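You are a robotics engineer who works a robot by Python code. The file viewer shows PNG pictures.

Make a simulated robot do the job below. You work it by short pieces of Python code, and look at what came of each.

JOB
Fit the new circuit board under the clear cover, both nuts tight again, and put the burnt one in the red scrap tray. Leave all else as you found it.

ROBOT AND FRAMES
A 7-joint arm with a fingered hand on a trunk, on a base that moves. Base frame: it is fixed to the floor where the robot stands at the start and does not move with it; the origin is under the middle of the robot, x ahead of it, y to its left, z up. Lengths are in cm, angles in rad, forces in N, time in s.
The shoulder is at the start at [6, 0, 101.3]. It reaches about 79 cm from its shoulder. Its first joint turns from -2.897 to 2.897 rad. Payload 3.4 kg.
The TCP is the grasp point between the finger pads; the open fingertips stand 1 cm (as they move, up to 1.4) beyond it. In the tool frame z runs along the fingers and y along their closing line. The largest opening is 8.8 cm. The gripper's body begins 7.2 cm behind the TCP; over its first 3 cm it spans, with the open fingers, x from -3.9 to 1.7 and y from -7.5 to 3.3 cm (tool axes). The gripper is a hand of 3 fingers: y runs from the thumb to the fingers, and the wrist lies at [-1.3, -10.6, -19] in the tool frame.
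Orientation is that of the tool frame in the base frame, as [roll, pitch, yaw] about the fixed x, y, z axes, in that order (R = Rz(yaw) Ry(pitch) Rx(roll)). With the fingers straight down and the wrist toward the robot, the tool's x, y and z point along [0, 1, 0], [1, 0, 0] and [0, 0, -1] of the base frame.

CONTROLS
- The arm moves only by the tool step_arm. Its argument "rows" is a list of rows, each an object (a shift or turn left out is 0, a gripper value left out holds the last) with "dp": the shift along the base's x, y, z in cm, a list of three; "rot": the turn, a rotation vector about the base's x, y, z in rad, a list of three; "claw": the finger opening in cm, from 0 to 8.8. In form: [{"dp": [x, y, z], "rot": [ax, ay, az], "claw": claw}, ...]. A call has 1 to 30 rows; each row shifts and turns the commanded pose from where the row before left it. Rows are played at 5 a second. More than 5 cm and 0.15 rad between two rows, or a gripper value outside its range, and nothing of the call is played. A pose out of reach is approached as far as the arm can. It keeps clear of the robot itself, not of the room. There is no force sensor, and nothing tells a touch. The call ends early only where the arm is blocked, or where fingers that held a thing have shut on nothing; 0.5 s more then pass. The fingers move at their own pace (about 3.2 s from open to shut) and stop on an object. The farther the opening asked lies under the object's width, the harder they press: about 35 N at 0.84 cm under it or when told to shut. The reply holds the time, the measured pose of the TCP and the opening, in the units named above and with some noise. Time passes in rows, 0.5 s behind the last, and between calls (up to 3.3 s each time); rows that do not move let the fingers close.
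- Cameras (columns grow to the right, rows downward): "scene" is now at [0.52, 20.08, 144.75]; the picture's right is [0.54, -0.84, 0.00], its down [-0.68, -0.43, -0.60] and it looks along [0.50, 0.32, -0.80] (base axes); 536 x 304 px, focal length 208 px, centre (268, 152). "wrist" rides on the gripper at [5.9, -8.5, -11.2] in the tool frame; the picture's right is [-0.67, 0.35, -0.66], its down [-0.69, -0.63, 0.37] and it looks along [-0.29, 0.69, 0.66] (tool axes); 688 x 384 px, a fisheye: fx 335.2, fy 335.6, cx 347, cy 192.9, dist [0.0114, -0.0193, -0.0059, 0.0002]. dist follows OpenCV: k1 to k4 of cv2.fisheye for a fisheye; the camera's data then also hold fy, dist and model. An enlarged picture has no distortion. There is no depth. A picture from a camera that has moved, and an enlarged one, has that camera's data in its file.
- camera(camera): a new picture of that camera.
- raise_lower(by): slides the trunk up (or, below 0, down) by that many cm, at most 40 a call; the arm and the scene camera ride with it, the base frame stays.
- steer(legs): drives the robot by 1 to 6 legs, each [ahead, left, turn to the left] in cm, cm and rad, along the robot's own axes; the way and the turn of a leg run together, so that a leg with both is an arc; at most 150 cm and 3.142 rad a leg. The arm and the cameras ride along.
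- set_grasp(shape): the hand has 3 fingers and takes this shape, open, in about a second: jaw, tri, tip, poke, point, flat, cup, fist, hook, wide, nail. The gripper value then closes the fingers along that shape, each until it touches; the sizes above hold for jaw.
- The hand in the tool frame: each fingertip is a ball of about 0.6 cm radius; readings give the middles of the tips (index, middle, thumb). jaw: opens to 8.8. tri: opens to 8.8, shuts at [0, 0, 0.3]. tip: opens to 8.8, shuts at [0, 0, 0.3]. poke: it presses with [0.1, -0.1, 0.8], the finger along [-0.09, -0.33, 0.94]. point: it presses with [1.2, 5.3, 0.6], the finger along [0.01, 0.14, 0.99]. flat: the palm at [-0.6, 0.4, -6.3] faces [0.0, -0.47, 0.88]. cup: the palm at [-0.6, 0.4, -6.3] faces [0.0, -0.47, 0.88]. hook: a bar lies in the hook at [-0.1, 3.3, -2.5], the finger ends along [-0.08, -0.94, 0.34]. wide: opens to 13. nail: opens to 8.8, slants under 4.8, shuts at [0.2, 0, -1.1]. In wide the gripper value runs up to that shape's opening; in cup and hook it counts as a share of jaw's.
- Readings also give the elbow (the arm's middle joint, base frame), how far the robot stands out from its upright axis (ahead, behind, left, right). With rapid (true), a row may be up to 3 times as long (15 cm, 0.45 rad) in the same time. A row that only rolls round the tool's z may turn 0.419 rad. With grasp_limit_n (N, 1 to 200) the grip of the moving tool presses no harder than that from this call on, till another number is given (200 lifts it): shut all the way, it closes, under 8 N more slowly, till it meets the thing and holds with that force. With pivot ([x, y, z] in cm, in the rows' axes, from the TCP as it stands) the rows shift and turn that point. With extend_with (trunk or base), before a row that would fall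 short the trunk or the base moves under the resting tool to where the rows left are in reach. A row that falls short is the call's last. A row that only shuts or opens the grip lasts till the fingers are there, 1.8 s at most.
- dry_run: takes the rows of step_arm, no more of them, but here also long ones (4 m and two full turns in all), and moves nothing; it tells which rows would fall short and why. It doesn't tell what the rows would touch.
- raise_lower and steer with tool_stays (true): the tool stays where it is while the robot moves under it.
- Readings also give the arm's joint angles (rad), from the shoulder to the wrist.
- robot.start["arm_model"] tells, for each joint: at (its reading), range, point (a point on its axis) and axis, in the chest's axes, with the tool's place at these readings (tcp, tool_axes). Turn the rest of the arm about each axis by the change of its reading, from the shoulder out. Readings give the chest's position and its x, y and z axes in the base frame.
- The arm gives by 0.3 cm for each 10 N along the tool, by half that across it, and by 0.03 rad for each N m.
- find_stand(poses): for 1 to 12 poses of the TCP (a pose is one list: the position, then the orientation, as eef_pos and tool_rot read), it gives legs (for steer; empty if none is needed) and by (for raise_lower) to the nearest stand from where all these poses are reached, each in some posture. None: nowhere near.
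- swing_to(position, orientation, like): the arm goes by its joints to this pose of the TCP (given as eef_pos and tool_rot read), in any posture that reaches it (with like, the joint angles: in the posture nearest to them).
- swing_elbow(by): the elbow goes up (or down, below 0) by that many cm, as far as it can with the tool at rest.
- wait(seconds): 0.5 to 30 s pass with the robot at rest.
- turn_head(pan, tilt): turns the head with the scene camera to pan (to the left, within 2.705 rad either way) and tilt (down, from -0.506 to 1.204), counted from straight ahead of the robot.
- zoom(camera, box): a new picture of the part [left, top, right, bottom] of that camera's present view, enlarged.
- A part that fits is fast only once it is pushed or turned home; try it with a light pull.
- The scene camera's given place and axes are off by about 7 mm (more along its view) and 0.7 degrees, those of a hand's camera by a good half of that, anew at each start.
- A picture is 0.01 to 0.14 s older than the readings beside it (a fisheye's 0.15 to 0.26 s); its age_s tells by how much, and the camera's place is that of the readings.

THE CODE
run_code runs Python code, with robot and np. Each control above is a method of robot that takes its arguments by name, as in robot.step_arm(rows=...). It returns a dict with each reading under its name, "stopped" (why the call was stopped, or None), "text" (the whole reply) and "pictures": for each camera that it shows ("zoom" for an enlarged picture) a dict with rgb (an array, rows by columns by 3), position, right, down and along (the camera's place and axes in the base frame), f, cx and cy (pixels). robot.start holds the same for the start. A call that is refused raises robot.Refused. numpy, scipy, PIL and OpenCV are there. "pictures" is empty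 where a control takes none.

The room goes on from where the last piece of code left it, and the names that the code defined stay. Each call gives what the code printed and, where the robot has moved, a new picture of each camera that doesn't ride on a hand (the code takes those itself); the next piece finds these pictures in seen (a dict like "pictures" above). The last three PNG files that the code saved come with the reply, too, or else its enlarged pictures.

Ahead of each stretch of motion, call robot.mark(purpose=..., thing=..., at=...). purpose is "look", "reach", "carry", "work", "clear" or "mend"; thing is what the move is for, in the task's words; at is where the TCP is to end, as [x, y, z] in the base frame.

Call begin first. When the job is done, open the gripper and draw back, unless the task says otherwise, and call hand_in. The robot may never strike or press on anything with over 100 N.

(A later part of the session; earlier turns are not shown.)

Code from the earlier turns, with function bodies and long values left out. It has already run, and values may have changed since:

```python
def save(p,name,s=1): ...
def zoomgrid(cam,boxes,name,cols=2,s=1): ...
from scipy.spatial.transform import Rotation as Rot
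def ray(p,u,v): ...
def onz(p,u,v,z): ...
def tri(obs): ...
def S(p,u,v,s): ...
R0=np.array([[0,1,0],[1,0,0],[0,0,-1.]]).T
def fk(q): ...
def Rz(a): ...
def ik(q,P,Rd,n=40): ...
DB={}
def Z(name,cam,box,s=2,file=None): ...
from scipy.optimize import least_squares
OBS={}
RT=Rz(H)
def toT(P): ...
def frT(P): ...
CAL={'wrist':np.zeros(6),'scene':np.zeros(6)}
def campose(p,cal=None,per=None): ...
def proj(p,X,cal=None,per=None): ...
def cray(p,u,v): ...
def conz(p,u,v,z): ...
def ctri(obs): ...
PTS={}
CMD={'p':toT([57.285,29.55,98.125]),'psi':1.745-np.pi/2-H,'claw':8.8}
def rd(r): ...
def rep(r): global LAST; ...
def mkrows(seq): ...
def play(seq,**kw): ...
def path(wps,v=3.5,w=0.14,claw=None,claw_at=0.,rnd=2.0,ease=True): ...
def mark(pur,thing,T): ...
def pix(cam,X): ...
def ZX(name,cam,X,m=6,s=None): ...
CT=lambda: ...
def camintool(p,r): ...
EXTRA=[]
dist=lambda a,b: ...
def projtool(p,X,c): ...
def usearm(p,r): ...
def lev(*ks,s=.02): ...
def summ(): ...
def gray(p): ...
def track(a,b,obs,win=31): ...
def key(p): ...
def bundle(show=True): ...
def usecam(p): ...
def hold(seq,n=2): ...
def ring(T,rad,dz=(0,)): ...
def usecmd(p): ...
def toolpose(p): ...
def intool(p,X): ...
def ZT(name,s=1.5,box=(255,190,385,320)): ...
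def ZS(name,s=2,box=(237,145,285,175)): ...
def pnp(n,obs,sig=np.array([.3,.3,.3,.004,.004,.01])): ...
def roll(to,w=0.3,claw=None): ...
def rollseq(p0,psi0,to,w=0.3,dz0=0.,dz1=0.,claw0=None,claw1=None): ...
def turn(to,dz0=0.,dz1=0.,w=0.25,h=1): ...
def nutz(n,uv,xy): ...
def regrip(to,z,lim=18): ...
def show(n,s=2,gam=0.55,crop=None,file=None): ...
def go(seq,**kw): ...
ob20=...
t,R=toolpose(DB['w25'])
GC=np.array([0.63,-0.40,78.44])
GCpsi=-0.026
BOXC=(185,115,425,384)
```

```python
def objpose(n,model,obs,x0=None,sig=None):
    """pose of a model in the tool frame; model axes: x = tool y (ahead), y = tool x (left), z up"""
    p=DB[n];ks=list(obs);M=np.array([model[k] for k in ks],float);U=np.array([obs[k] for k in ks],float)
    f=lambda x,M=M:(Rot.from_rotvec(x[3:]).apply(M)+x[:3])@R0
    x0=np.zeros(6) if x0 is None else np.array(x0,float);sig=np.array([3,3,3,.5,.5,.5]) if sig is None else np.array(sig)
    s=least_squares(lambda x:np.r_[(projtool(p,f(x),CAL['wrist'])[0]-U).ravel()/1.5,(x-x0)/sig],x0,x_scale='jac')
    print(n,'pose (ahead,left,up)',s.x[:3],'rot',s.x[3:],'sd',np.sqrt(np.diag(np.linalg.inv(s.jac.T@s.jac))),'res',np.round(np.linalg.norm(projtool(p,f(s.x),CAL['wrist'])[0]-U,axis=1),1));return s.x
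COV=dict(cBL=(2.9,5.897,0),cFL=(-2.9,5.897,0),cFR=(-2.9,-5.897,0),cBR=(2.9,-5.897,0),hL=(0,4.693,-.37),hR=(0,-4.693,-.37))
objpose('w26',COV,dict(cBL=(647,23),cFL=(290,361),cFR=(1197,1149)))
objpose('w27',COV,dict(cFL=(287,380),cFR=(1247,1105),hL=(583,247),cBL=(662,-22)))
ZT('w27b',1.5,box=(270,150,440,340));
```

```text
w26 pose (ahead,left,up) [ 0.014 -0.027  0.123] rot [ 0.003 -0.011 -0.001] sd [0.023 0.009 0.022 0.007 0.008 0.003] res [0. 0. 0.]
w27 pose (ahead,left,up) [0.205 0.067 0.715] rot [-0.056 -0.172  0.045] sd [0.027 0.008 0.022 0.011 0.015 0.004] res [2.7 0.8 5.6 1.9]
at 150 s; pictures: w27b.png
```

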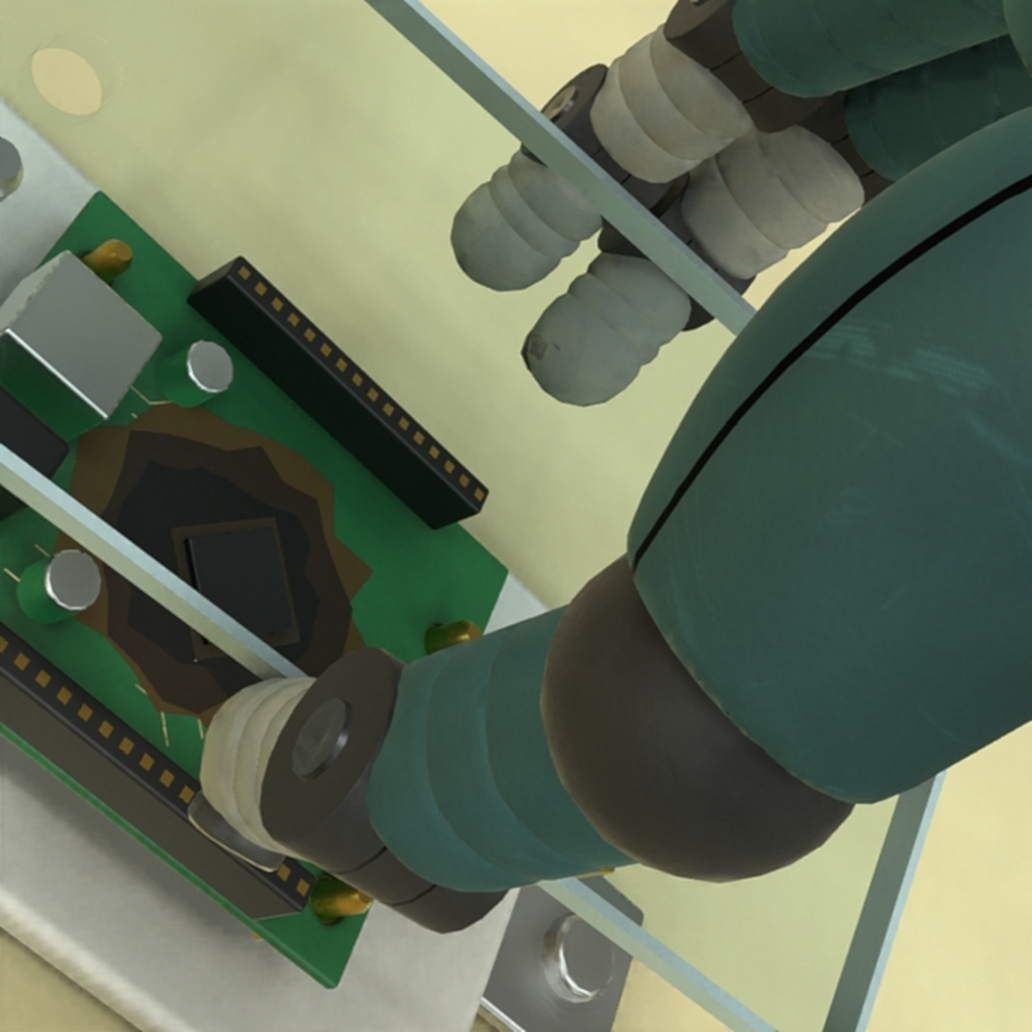

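```python
CMD['tilt']=np.zeros(2)
def Rof(psi,tilt): return Rot.from_rotvec([tilt[0],tilt[1],0]).as_matrix()@Rz(psi)
def mkrows(seq):
    rows=[];p=CMD['p'].copy();tl=CMD['tilt'];R=Rof(CMD['psi'],tl);psi=CMD['psi']
    for e in seq:
        q,a,c=e[:3];tl=e[3] if len(e)>3 else tl;R2=Rof(a,tl)
        assert abs(a-psi)<3
        row={'dp':(RT@(q-p)).tolist(),'rot':(RT@Rot.from_matrix(R2@R.T).as_rotvec()).tolist()}
        if c is not None: row['claw']=float(c)
        rows.append(row);p=q;R=R2;psi=a
    return rows
def play(seq,**kw):
    r=robot.step_arm(rows=mkrows(seq),**kw)
    CMD['p']=np.array(seq[-1][0],float);CMD['psi']=seq[-1][1]
    for e in seq:
        if e[2] is not None:CMD['claw']=e[2]
        if len(e)>3:CMD['tilt']=np.array(e[3],float)
    rep(r);return r
def tilted(seq,tilt,f0=0.,f1=1.):
    n=len(seq);t0=CMD['tilt']
    return [tuple(e[:3])+(t0+(np.array(tilt)-t0)*np.clip(((i+1)/n-f0)/(f1-f0),0,1),) for i,e in enumerate(seq)]
seq=tilted(path([(GC[0],GC[1],83.5,GCpsi),(14.3,20.1,83.5,-0.06),(14.3,20.1,80.3,-0.06)],v=2.4,rnd=2.5),(0.05,0.07))
r=go(hold(seq,2))
ZT('w28',2,box=(175,105,425,384));
```

```text
t=153.3 T=[14.53  20.058 80.3  ] err=[ 0.23  -0.042  0.   ] psi=-0.062 (-0.002) tilt=[-0.063  0.048] gap=4.69 stop=None
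   tips [[0.53, 3.11, 0.37], [-0.89, 2.7, 0.27], [0.05, -3.07, 0.38]] q [-1.121, 1.318, -1.251, 1.408, -1.714, -0.745, 2.923] chest z 101.21
   EXTRA {"joints allow a turn about the tool's z of": [0.0, -1.571]}
at 153 s; pictures: scene, w28.png
```

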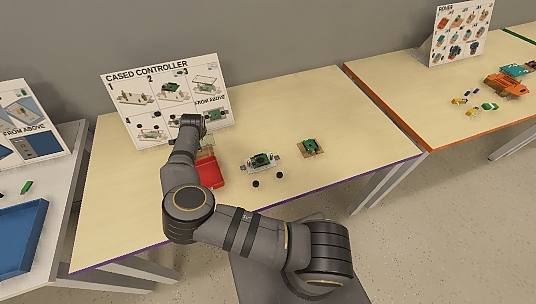

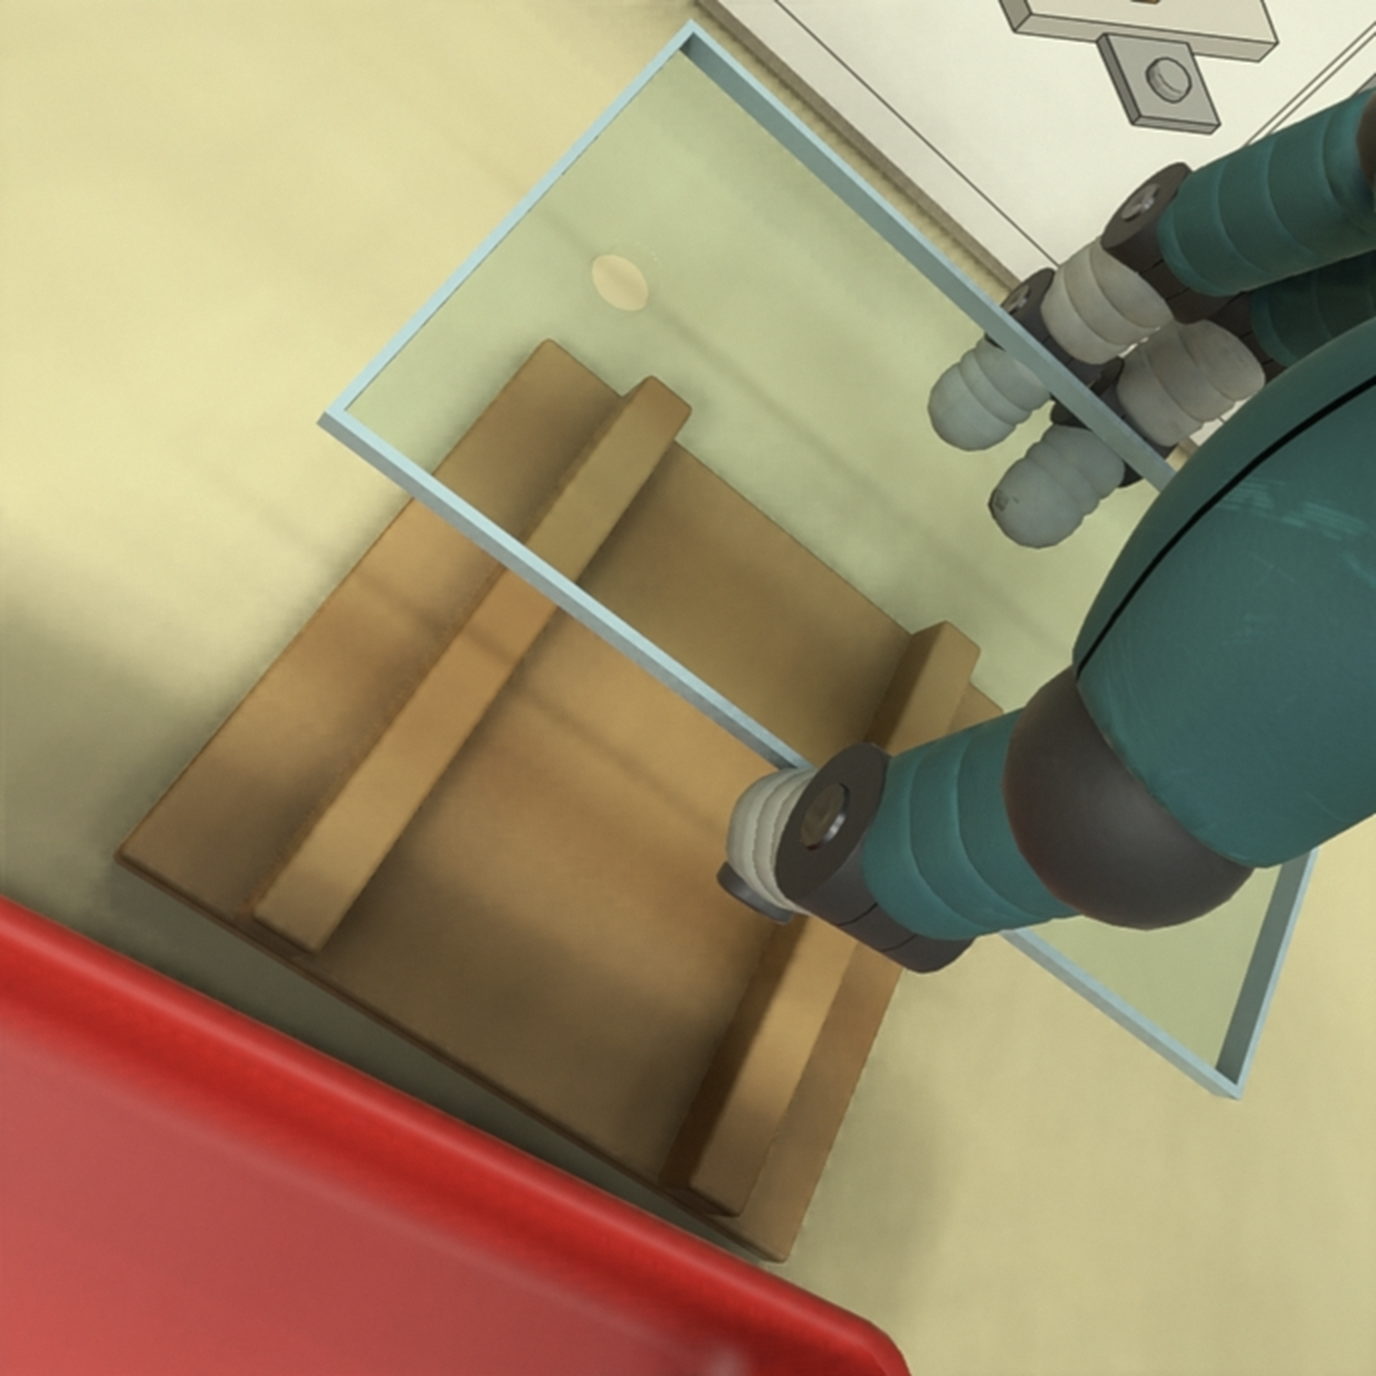

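```python
for n,a,b,c in [('railLb',(724,153),(594,177),(671,392)),('railRb',(896,107),(868,251),(963,634)),('BL',(681,184),(516,195),(547,338))]:
    X,e=ctri([('s1r',)+a,('s0r',)+b,('w28',)+c]);print(n,toT(X),e)
X,e=ctri([('s0r',786,580),('w28',790,1260)]);print('FR',toT(X),e)
for z in (76.5,76.7):print([toT(conz(DB['w28'],*uv,z)) for uv in [(671,392),(963,634),(286,932),(714,1203)]])
print([toT(conz(DB['w28'],*uv,75.55)) for uv in [(547,338),(116,853),(790,1260)]])
print('tray',[toT(conz(DB['w28'],*uv,79.3)) for uv in [(0,893),(450,1113),(860,1317)]])
xc=objpose('w28',COV,dict(cBL=(693,17),cFL=(334,408),cFR=(1243,1097),hL=(620,283)))
Rt=Rof(CMD['psi'],CMD['tilt'])
for q in [(-2.9,2.8,-.39),(-2.9,-2.8,-.39),(2.9,2.8,-.39),(2.9,-2.8,-.39)]:print(Rt@(Rot.from_rotvec(xc[3:]).apply(q)+xc[:3]))
print([Rt@R0@t for t in np.array(LAST['fingertips'])])
```

```text
railLb [16.898 23.071 76.524] [0.073, 0.054, 0.04]
railRb [16.848 17.45  76.491] [0.068, 0.051, 0.032]
BL [16.924 24.736 75.606] [0.084, 0.061, 0.05]
FR [ 8.862 15.912 75.583] [0.042, 0.042]
[array([16.916, 23.107, 76.5  ]), array([16.833, 17.491, 76.5  ]), array([ 8.986, 23.221, 76.5  ]), array([ 8.851, 17.606, 76.5  ])]
[array([16.779, 23.142, 76.7  ]), array([16.698, 17.598, 76.7  ]), array([ 8.952, 23.254, 76.7  ]), array([ 8.818, 17.711, 76.7  ])]
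[array([16.966, 24.782, 75.55 ]), array([ 8.981, 24.924, 75.55 ]), array([ 8.898, 15.856, 75.55 ])]
tray [array([ 7.77 , 25.588, 79.3  ]), array([ 7.979, 21.701, 79.3  ]), array([ 8.196, 17.18 , 79.3  ])]
w28 pose (ahead,left,up) [0.174 0.126 0.77 ] rot [-0.023 -0.164  0.058] sd [0.027 0.008 0.023 0.01  0.014 0.004] res [0.8 0.7 0.2 1.8]
[-2.606  2.901  0.164]
[-2.627 -2.697  0.04 ]
[3.169 2.868 0.703]
[ 3.148 -2.73   0.58 ]
[array([ 3.103,  0.366, -0.571]), array([ 2.615, -1.031, -0.506]), array([-3.08 ,  0.247, -0.153])]
at 153 s; pictures: none, as the robot has not moved
```

```python
mark('carry','clear cover',[14.7,20.2,76.58])
r=go(tilted(path([(14.7,20.2,78.0,-0.07),(14.7,20.2,76.58,-0.07)],v=0.8),(0.028,0.065),0,.6))
mark('clear','clear cover',[14.7,20.2,83])
r=go(hold([(CMD['p'].copy(),CMD['psi'],c) for c in (5.1,5.6,6.1,6.7,7.3)],1))
ZT('w29',2,box=(175,105,425,384));
```

```text
t=155.3 T=[14.85  20.033 76.47 ] err=[ 0.15  -0.167 -0.11 ] psi=-0.072 (-0.002) tilt=[-0.064  0.024] gap=4.67 stop=None
   tips [[0.52, 3.06, 0.31], [-0.89, 2.7, 0.27], [0.02, -3.19, 0.25]] q [-1.094, 1.4, -1.213, 1.353, -1.703, -0.695, 2.964] chest z 101.21
   EXTRA {"joints allow a turn about the tool's z of": [0.0, -1.571]}
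t=157.8 T=[14.84  20.034 76.45 ] err=[ 0.14  -0.166 -0.13 ] psi=-0.072 (-0.002) tilt=[-0.063  0.024] gap=7.23 stop=None
   tips [[0.44, 4.21, 0.27], [-0.95, 4.25, 0.26], [0.04, -4.31, 0.25]] q [-1.096, 1.4, -1.213, 1.353, -1.703, -0.693, 2.964] chest z 101.21
   EXTRA {"joints allow a turn about the tool's z of": [0.0, -1.571]}
at 158 s; pictures: scene, w29.png
```

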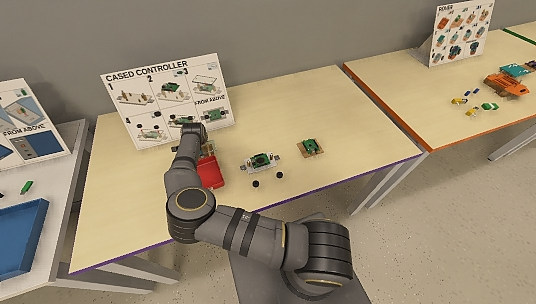

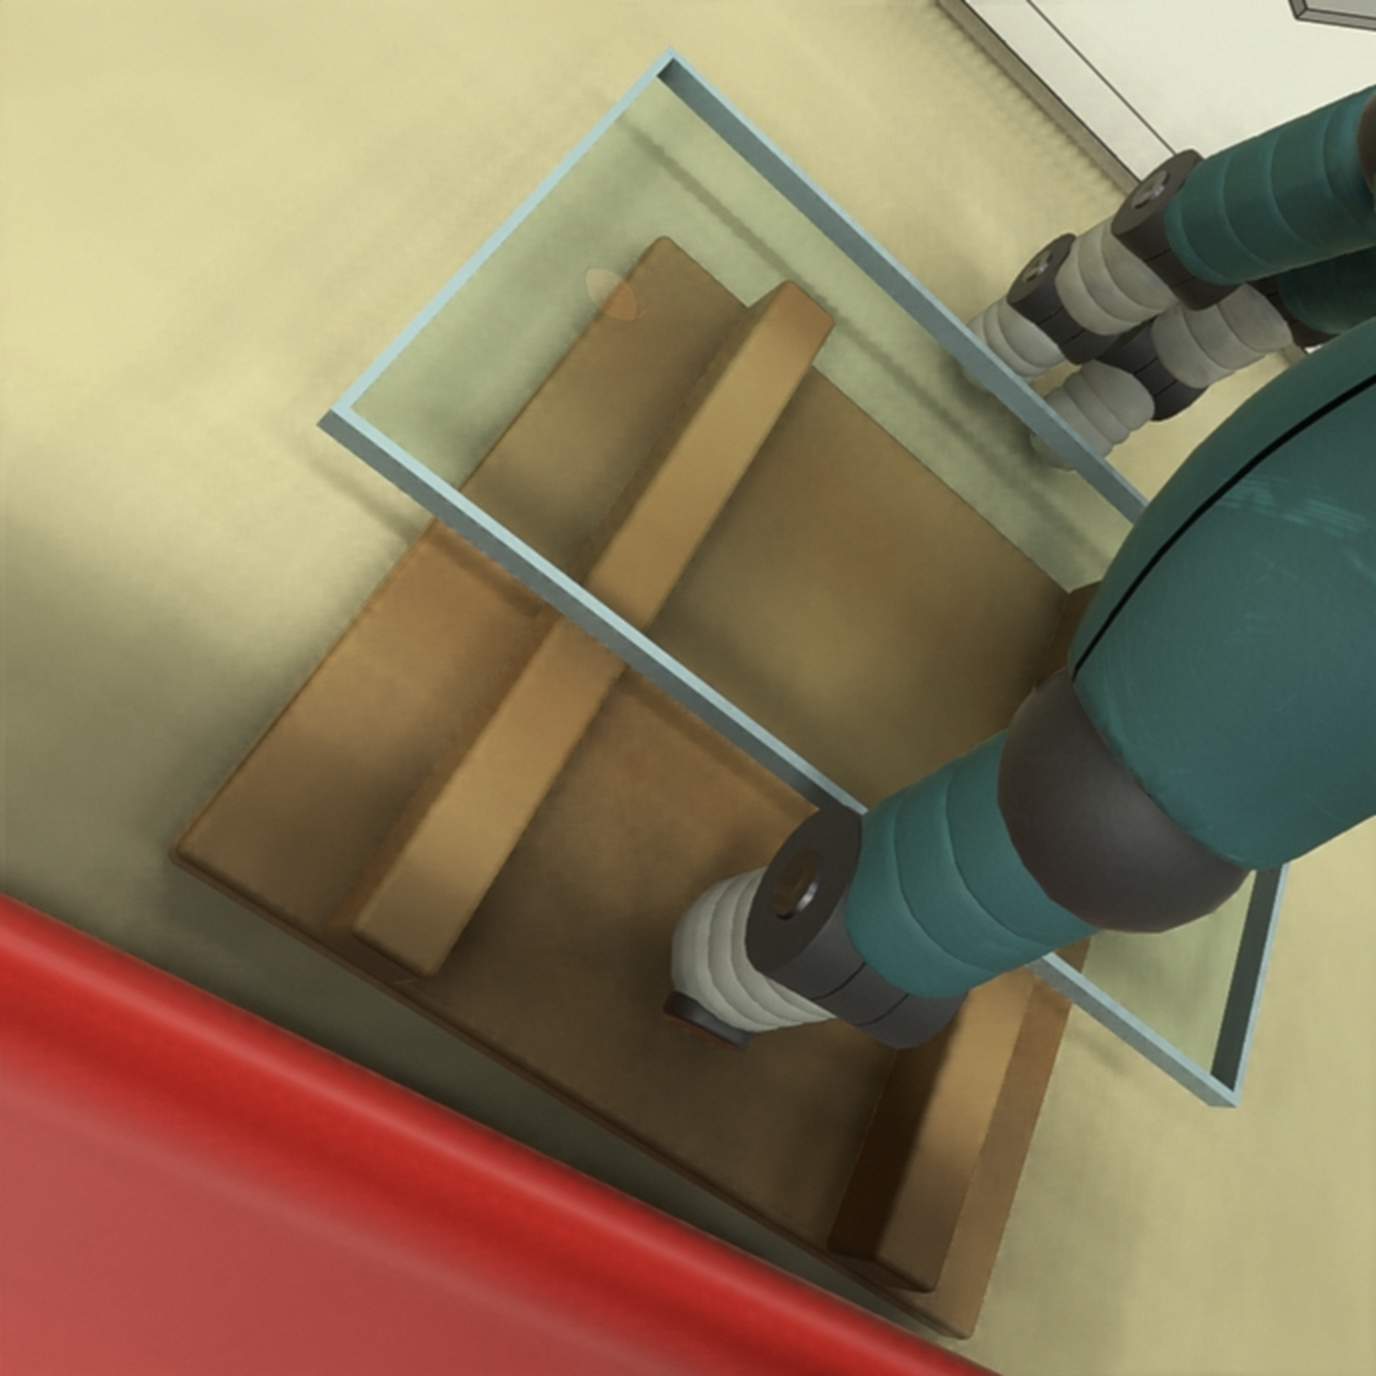

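```python
xc=objpose('w29',COV,dict(cBL=(671,46),cFL=(337,404),cFR=(1237,1105),hL=(611,295)))
Rt=Rof(CMD['psi'],CMD['tilt']);print(Rt@xc[:3]+CMD['p'],(Rot.from_matrix(Rt)*Rot.from_rotvec(xc[3:])).as_rotvec())
assert xc[0]<0.6
BC=np.mean([toT(PTS[k]) for k in('bBL','bBR','bFL','bFR')],0);print(BC)
mark('reach','burnt board',[BC[0],BC[1],77.5])
ps=CMD['psi']
seq=tilted(path([(14.95,20.2,77.5,ps),(14.95,20.2,83,ps),(BC[0],BC[1],83,-0.015),(BC[0],BC[1],80.3,-0.015)],v=3,rnd=2.5,claw=7.6),(0,0),0.2,.8)
seq=[(np.array([14.85,20.2,76.8]),ps,7.6,CMD['tilt'])]+seq
r=go(hold(seq,2))
BOXB=(215,160,385,350)
ZT('w30',2,box=BOXB);
```

```text
w29 pose (ahead,left,up) [0.158 0.099 0.47 ] rot [-0.01  -0.048  0.051] sd [0.024 0.008 0.023 0.007 0.009 0.003] res [2.1 1.3 0.5 3.9]
[14.895 20.275 77.041] [ 0.015  0.018 -0.019]
[ 0.62  -0.453 76.733]
t=161.1 T=[ 0.713 -0.683 80.09 ] err=[ 0.093 -0.23  -0.21 ] psi=-0.024 (-0.009) tilt=[0.002 0.002] gap=7.56 stop=None
   tips [[0.51, 4.39, 0.23], [-0.99, 4.47, 0.31], [0.06, -4.51, 0.3]] q [-1.171, 1.011, -1.319, 2.321, -1.086, -0.796, 1.676] chest z 101.26
   EXTRA {"joints allow a turn about the tool's z of": [0.349, -5.934]}
at 161 s; pictures: scene, w30.png
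```

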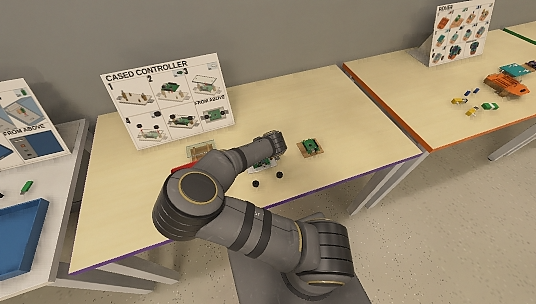

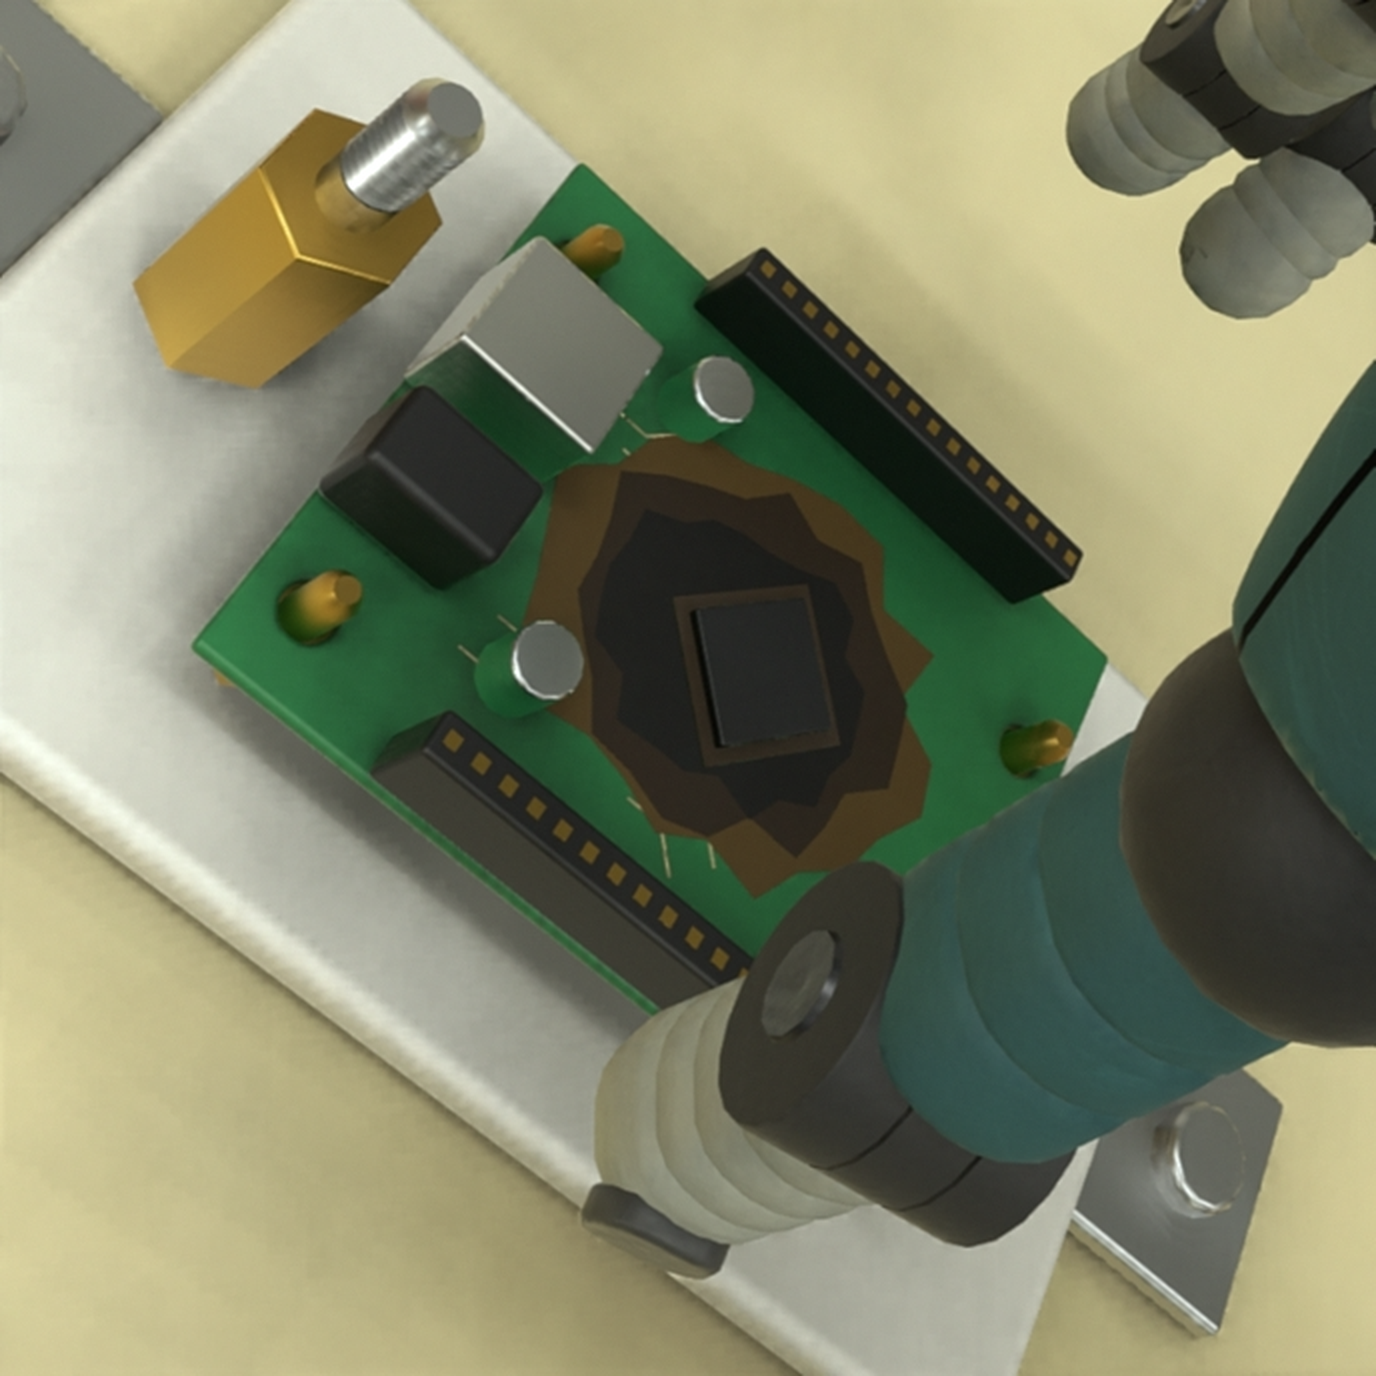

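```python
OBS['w30']=dict(sL=(456,111),pBL=(612,240),pFL=(347,589),pBR=(1059,736),cap1=(725,390),cap2=(548,660),chip=(768,671),bBL=(581,164),bFL=(196,643),bBR=(1108,659),eRF=(1219,1331),eRB=(1283,1105),gB0=(768,269),gB15=(1071,557),gF0=(453,740),gF10=(720,958),uFL=(463,337),uFR=(592,451),uBR=(663,350),uBL=(540,236),hxA=(298,259),hxB=(260,168),hxC=(389,286),hxD=(442,222),hxE=(316,108))
OBS['w3c'].update(gB15=(469,712),gB0=(330,1357),gF15=(1097,740),gF0=(1039,1291),gF10=(1079,913))
OBS['w1c'].update(gB0=(865,508),gB15=(1077,699),uFL=(610,505),uFR=(693,574),uBR=(764,532),uBL=(684,464))
OBS['w2c'].update(gB0=(677,120),gB15=(857,70),gF0=(739,297),gF15=(915,220))
OBS['w25'].update(gB0=(820,371),gB15=(1024,562),uFL=(611,421),uFR=(697,494),uBR=(747,425),uBL=(665,352),hxA=(497,369),hxB=(474,311),hxC=(559,387),hxD=(597,344),hxE=(513,269))
OBS['w20'].update(uBR=(305,178),uFR=(400,112),uFL=(483,237),uBL=(392,305))
OBS['w27']=dict(sL=(528,314),eLF=(44,310),eLB=(191,187),pBL=(630,392),pFL=(457,626),cap1=(705,490),cap2=(589,671),bBL=(610,340),bFL=(357,661),bBR=(958,663),bFR=(811,1015),eRF=(1031,1103),gB0=(734,411),gB15=(933,599),gF0=(526,725),gF15=(784,932),hxA=(423,407),hxB=(399,351),hxC=(483,425),hxD=(519,383),hxE=(438,310),uFL=(534,459),uFR=(617,534),uBR=(664,467),uBL=(585,392))
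EXTRA.append(lev('hxA','hxB','hxC','hxD','hxE'));EXTRA.append(lev('gB0','gB15','gF0','gF10','gF15',s=.01))
EXTRA.append(lambda X,cw:np.r_[((X('hxB')+X('hxD'))*0+(X('hxC')+X('hxE'))/2-X('sL'))[:2]/.02])
bundle(True)
t,R=toolpose(DB['w30']);print('TCP',toT(t),toT(t)-CMD['p'])
```

```text
cost 136.0 wrist [-0.241  0.621 -0.167] [ 3.415  1.341 -2.068] sd [0.043 0.047 0.073] [2.427 1.867 2.348]
scene [ 0.319 -0.108  0.355] [-0.563 -0.436  9.356]
wrist [ 47.88  33.89 109.32   0.  ] [-0.035  0.014  0.019] [ 0.295 -1.674  0.064]
scene [ 16.51  48.4  144.76   0.  ] [ 0.005 -0.005 -0.005] [-1.744  1.22  -0.911]
scene [  0.52  20.08 144.75   0.  ] [ 0.029 -0.176  0.015] [ 1.266  0.301 -0.308]
wrist [ 59.83  43.77 104.12   1.  ] [-0.117 -0.09   0.245] [ 5.416 -1.352 14.471]
wrist [71.56 43.12 99.19  1.  ] [-0.252  0.111  0.099] [ 5.14  -1.852 22.778]
wrist [71.55 43.14 99.19  0.  ] [-0.066 -0.02  -0.035] [-0.832 -0.181 -0.461]
wrist [73.73 36.82 93.18  0.  ] [0.045 0.088 0.077] [0.072 1.763 2.222]
wrist [72.28 46.08 92.48  0.  ] [ 0.042 -0.056 -0.028] [ 0.339  0.417 -0.944]
wrist [53.47 47.53 92.42  0.  ] [ 0.042 -0.006 -0.034] [-0.241 -0.838 -1.493]
wrist [53.39 47.51 91.5   0.  ] [-0.03  -0.041 -0.013] [-0.422  0.457  1.255]
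wrist [53.44 47.66 91.8   0.  ] [ 0.01   0.032 -0.021] [-1.789  0.137 -0.812]
NBL [ -3.066 -19.714  76.586]
NBR [  3.718 -19.797  76.592]
NFR [  3.609 -25.154  76.601]
Ncap1 [ -1.099 -20.89   77.168]
Ncap2 [ -1.152 -23.808  77.132]
Nchip [  0.573 -22.426  76.72 ]
NhBL [ -2.604 -20.576  76.59 ]
NhBR [  3.177 -21.262  76.609]
NhFR [  3.128 -24.448  76.608]
bBL [ 3.336  2.902 76.727]
bBR [ 3.237 -3.866 76.732]
bFL [-1.992  2.987 76.733]
bFR [-2.093 -3.777 76.75 ]
cBL [ 3.612  5.411 78.396]
cBR [ 3.413 -6.39  78.389]
cFL [-2.184  5.492 78.423]
cFR [-2.379 -6.284 78.414]
cap1 [ 2.147  0.938 77.303]
cap2 [-0.756  0.98  77.315]
chip [ 0.615 -0.74  76.921]
eLB [ 1.905  7.708 75.359]
eLF [-0.424  7.729 75.363]
eRB [ 1.648 -8.609 75.357]
eRF [-0.656 -8.567 75.393]
gB0 [ 3.133  1.269 77.63 ]
gB15 [ 3.072 -2.537 77.635]
gF0 [-1.842  1.352 77.632]
gF10 [-1.88  -1.184 77.633]
gF15 [-1.899 -2.456 77.632]
hxA [ 0.018  4.271 77.99 ]
hxB [ 0.363  4.852 77.992]
hxC [ 0.33   3.671 77.99 ]
hxD [ 1.04   3.661 77.991]
hxE [ 1.059  4.849 77.991]
nL [ 0.689  4.257 79.7  ]
nR [ 0.538 -5.136 79.693]
pBL [ 2.455  2.435 77.351]
pBR [ 1.768 -3.355 77.328]
pFL [-1.33   2.496 77.349]
pFR [-1.418 -3.303 77.339]
sL [ 0.694  4.252 79.518]
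sR [ 0.543 -5.131 79.512]
uBL [ 1.745  2.969 77.709]
uBR [ 1.736  1.674 77.694]
uFL [ 0.6    2.976 77.698]
uFR [ 0.592  1.689 77.691]
[('w1c', 1.5, {'pFL': 3.7}), ('s1c', 1.2, {}), ('s0c', 1.3, {}), ('w2c', 1.2, {}), ('w3c', 0.9, {}), ('w3n', 0.6, {}), ('s0n', 0.8, {}), ('w3e', 1.4, {}), ('w3m', 0.5, {}), ('w4', 1.1, {}), ('w20', 1.2, {'uBR': 3.3}), ('w25', 0.8, {}), ('w30', 1.4, {'pBR': 3.8, 'chip': 3.2}), ('w27', 1.2, {})]
TCP [ 0.593 -0.487 80.286] [-0.027 -0.034 -0.014]
at 161 s; pictures: none, as the robot has not moved
```

```python
BC=np.mean([toT(PTS[k]) for k in('bBL','bBR','bFL','bFR')],0);BYAW=-0.0152
BRD={k:Rz(-BYAW)@(toT(PTS[k])-BC) for k in 'bBL bBR bFL bFR cap1 cap2 chip gB0 gB15 gF0 gF10 gF15 uBL uBR uFL uFR'.split()}
GB=np.array([BC[0],BC[1]+0.1,77.46])
r=go(hold(path([(*GB,BYAW)],v=1.1,claw=7.0)+[(GB,BYAW,4.0)],2),grasp_limit_n=10)
ZT('w31',1,box=BOXB)
mark('carry','burnt board',[1.2,23.6,76.5])
r=go(hold(path([(GB[0],GB[1],78.9,BYAW)],v=0.35),2))
ZT('w32',2,box=BOXB);
```

```text
t=163.8 T=[ 0.798 -0.373 77.18 ] err=[ 0.176 -0.034 -0.28 ] psi=-0.024 (-0.009) tilt=[0.002 0.001] gap=4.8 stop=None
   tips [[0.48, 3.0, 0.3], [-0.98, 2.98, 0.29], [-0.03, -3.12, 0.16]] q [-1.122, 1.072, -1.22, 2.307, -0.953, -0.798, 1.606] chest z 101.26
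   EXTRA {"joints allow a turn about the tool's z of": [3.491, -5.934]}
t=165.5 T=[ 0.746 -0.435 78.72 ] err=[ 0.124 -0.096 -0.18 ] psi=-0.024 (-0.009) tilt=[0.002 0.001] gap=4.76 stop=None
   tips [[0.48, 3.0, 0.3], [-0.98, 2.98, 0.29], [-0.03, -3.12, 0.16]] q [-1.15, 1.044, -1.271, 2.314, -1.019, -0.796, 1.646] chest z 101.28
   EXTRA {"joints allow a turn about the tool's z of": [0.524, -5.934]}
at 166 s; pictures: scene, w31.png, w32.png
```

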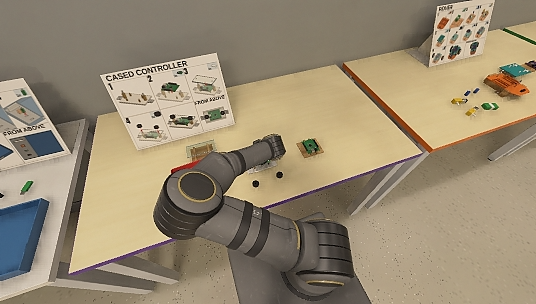

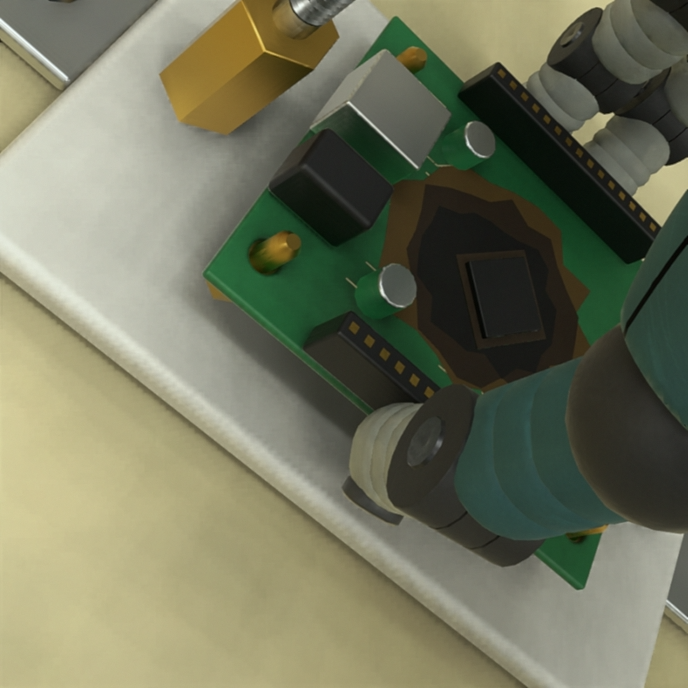

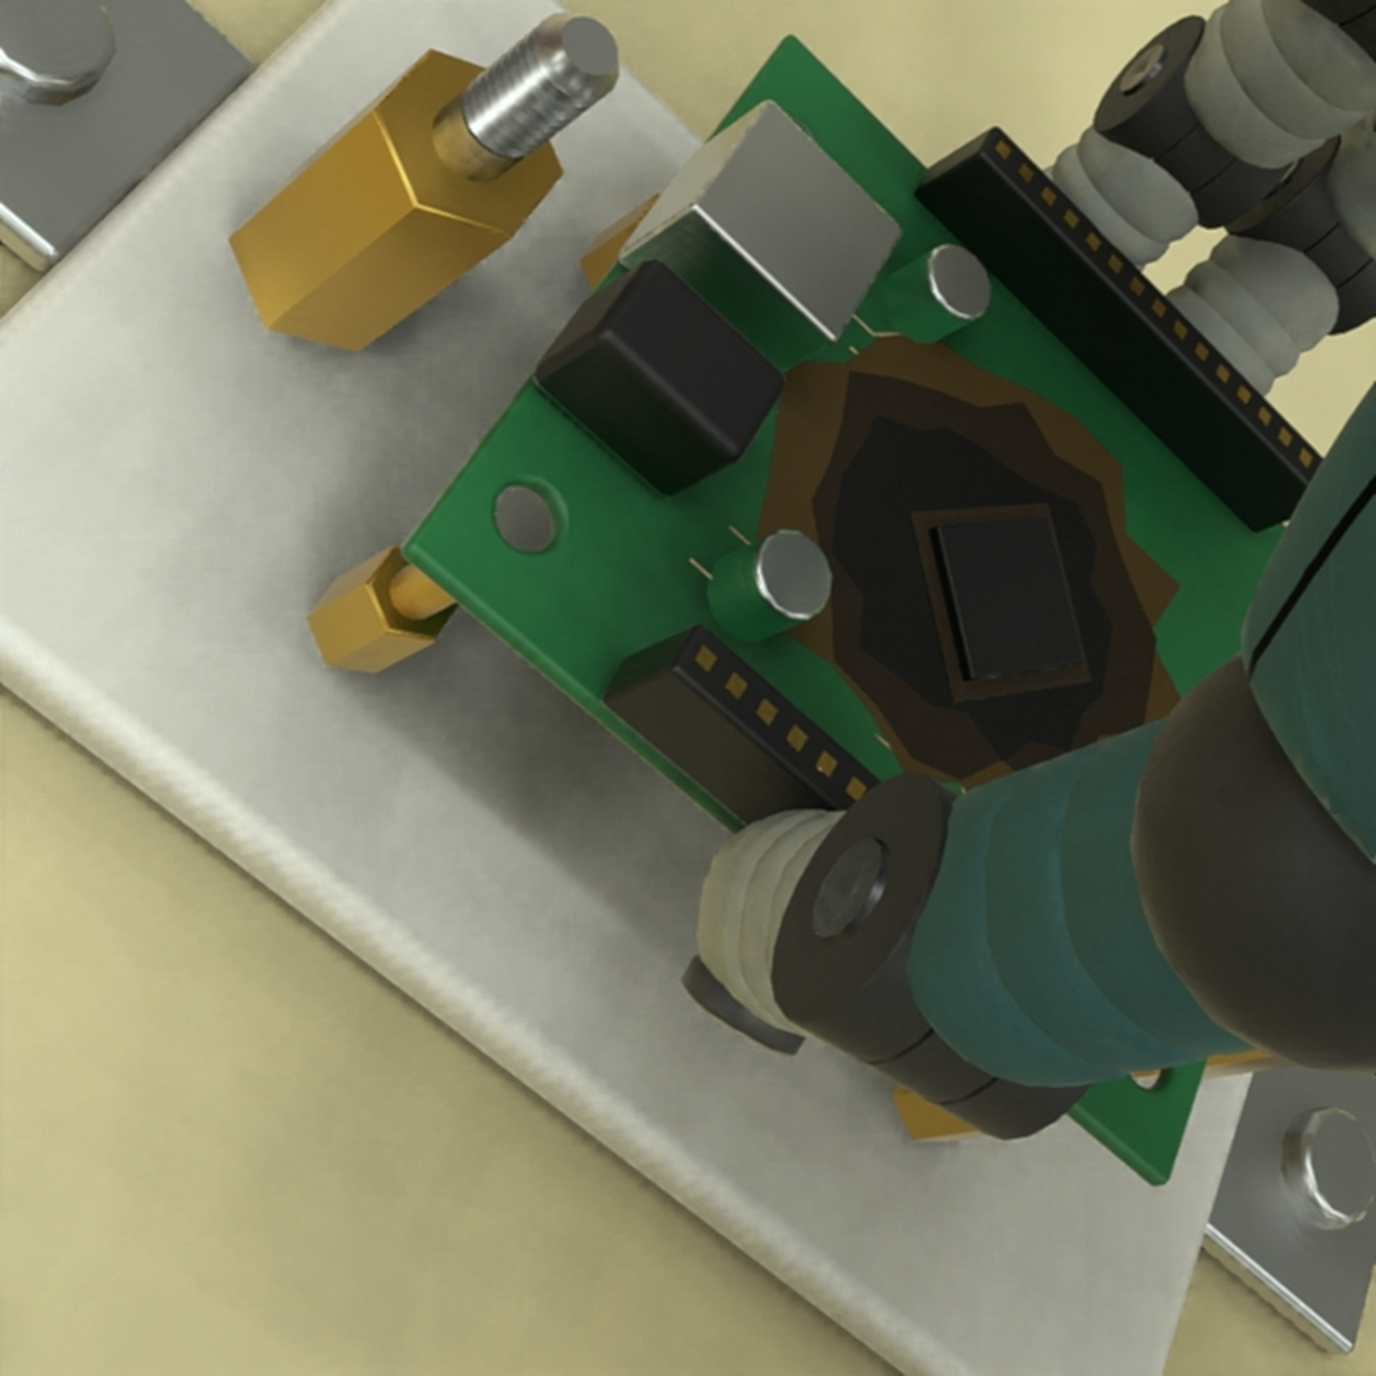

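```python
objpose('w32',BRD,dict(bBL=(791,35),bFL=(409,545),bFR=(1164,1184),cap1=(959,283),cap2=(794,575),gB0=(1003,149),gF0=(706,657),uFL=(697,205),uFR=(834,339),uBR=(902,232),uBL=(771,100)))
seq=path([(GB[0],GB[1],83,BYAW),(1.3,23.6,83,1.5),(1.3,23.6,78.2,1.6)],v=2.6,w=0.145,rnd=2.2)
r=go(seq+[(np.array([1.3,23.6,z]),1.6,None) for z in (77.5,77.0,76.7,76.5,76.5)])
ZT('w33',1,box=(150,60,480,384));
```

```text
w32 pose (ahead,left,up) [-0.064 -0.101 -0.581] rot [-0.002  0.01   0.003] sd [0.013 0.007 0.014 0.003 0.003 0.002] res [1.  0.7 0.4 1.3 1.1 2.  1.2 1.8 1.2 1.9 0.4]
t=169.7 T=[ 1.395 23.551 76.36 ] err=[ 0.095 -0.049 -0.14 ] psi=1.595 (-0.005) tilt=[ 0.005 -0.002] gap=4.77 stop=None
   tips [[0.48, 2.97, 0.33], [-0.95, 3.01, 0.34], [0.0, -3.2, 0.17]] q [-1.03, 1.168, -1.014, 1.616, -1.401, -1.356, 0.969] chest z 101.22
   EXTRA {"joints allow a turn about the tool's z of": [1.396, -1.571]}
at 170 s; pictures: scene, w33.png
```

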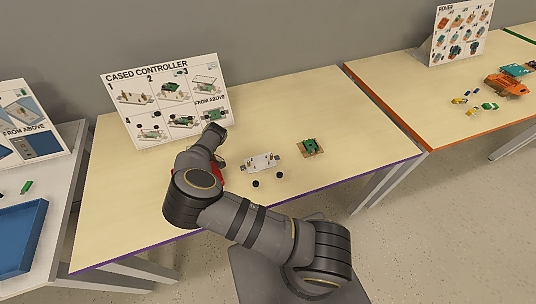

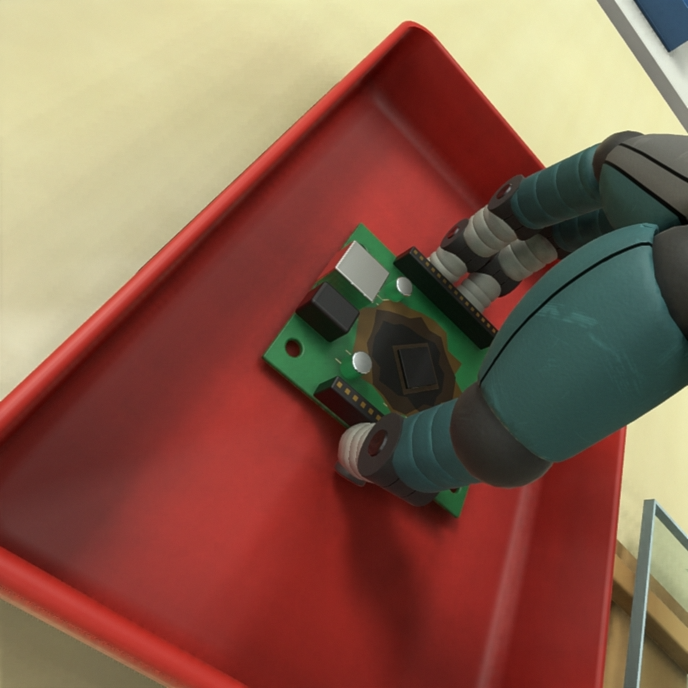

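```python
mark('clear','burnt board',[1.3,23.6,83])
r=go([(np.array([1.3,23.6,76.38]),1.6,None),(np.array([1.3,23.6,76.38]),1.6,7.0)])
NP=1.5586
mark('reach','new circuit board',[0.17,-22.43,77.33])
r=go(hold(path([(1.3,23.6,83.5,1.6),(0.17,-22.43,83,NP),(0.17,-22.43,79.8,NP)],v=4,rnd=3),2))
ZT('w34',2,box=BOXB);ZS('s34',2,box=(165,135,290,207));
```

```text
t=171.4 T=[ 1.436 23.494 76.31 ] err=[ 0.136 -0.106 -0.07 ] psi=1.593 (-0.007) tilt=[0.001 0.003] gap=7.21 stop=None
   tips [[0.5, 4.17, 0.33], [-0.82, 4.57, 0.29], [0.01, -4.21, 0.22]] q [-1.026, 1.169, -1.012, 1.616, -1.398, -1.356, 0.965] chest z 101.22
   EXTRA {"joints allow a turn about the tool's z of": [1.396, -1.571]}
t=175.9 T=[  0.453 -22.443  79.59 ] err=[ 0.283 -0.013 -0.21 ] psi=1.559 (+0.001) tilt=[ 0.002 -0.001] gap=7.11 stop=None
   tips [[0.53, 4.11, 0.45], [-0.92, 4.03, 0.33], [0.04, -4.13, 0.32]] q [0.215, 1.234, -0.92, 1.1, -1.901, -1.775, 0.48] chest z 101.2
   EXTRA {"joints allow a turn about the tool's z of": [2.443, -3.84]}
at 176 s; pictures: scene, w34.png, s34.png
```

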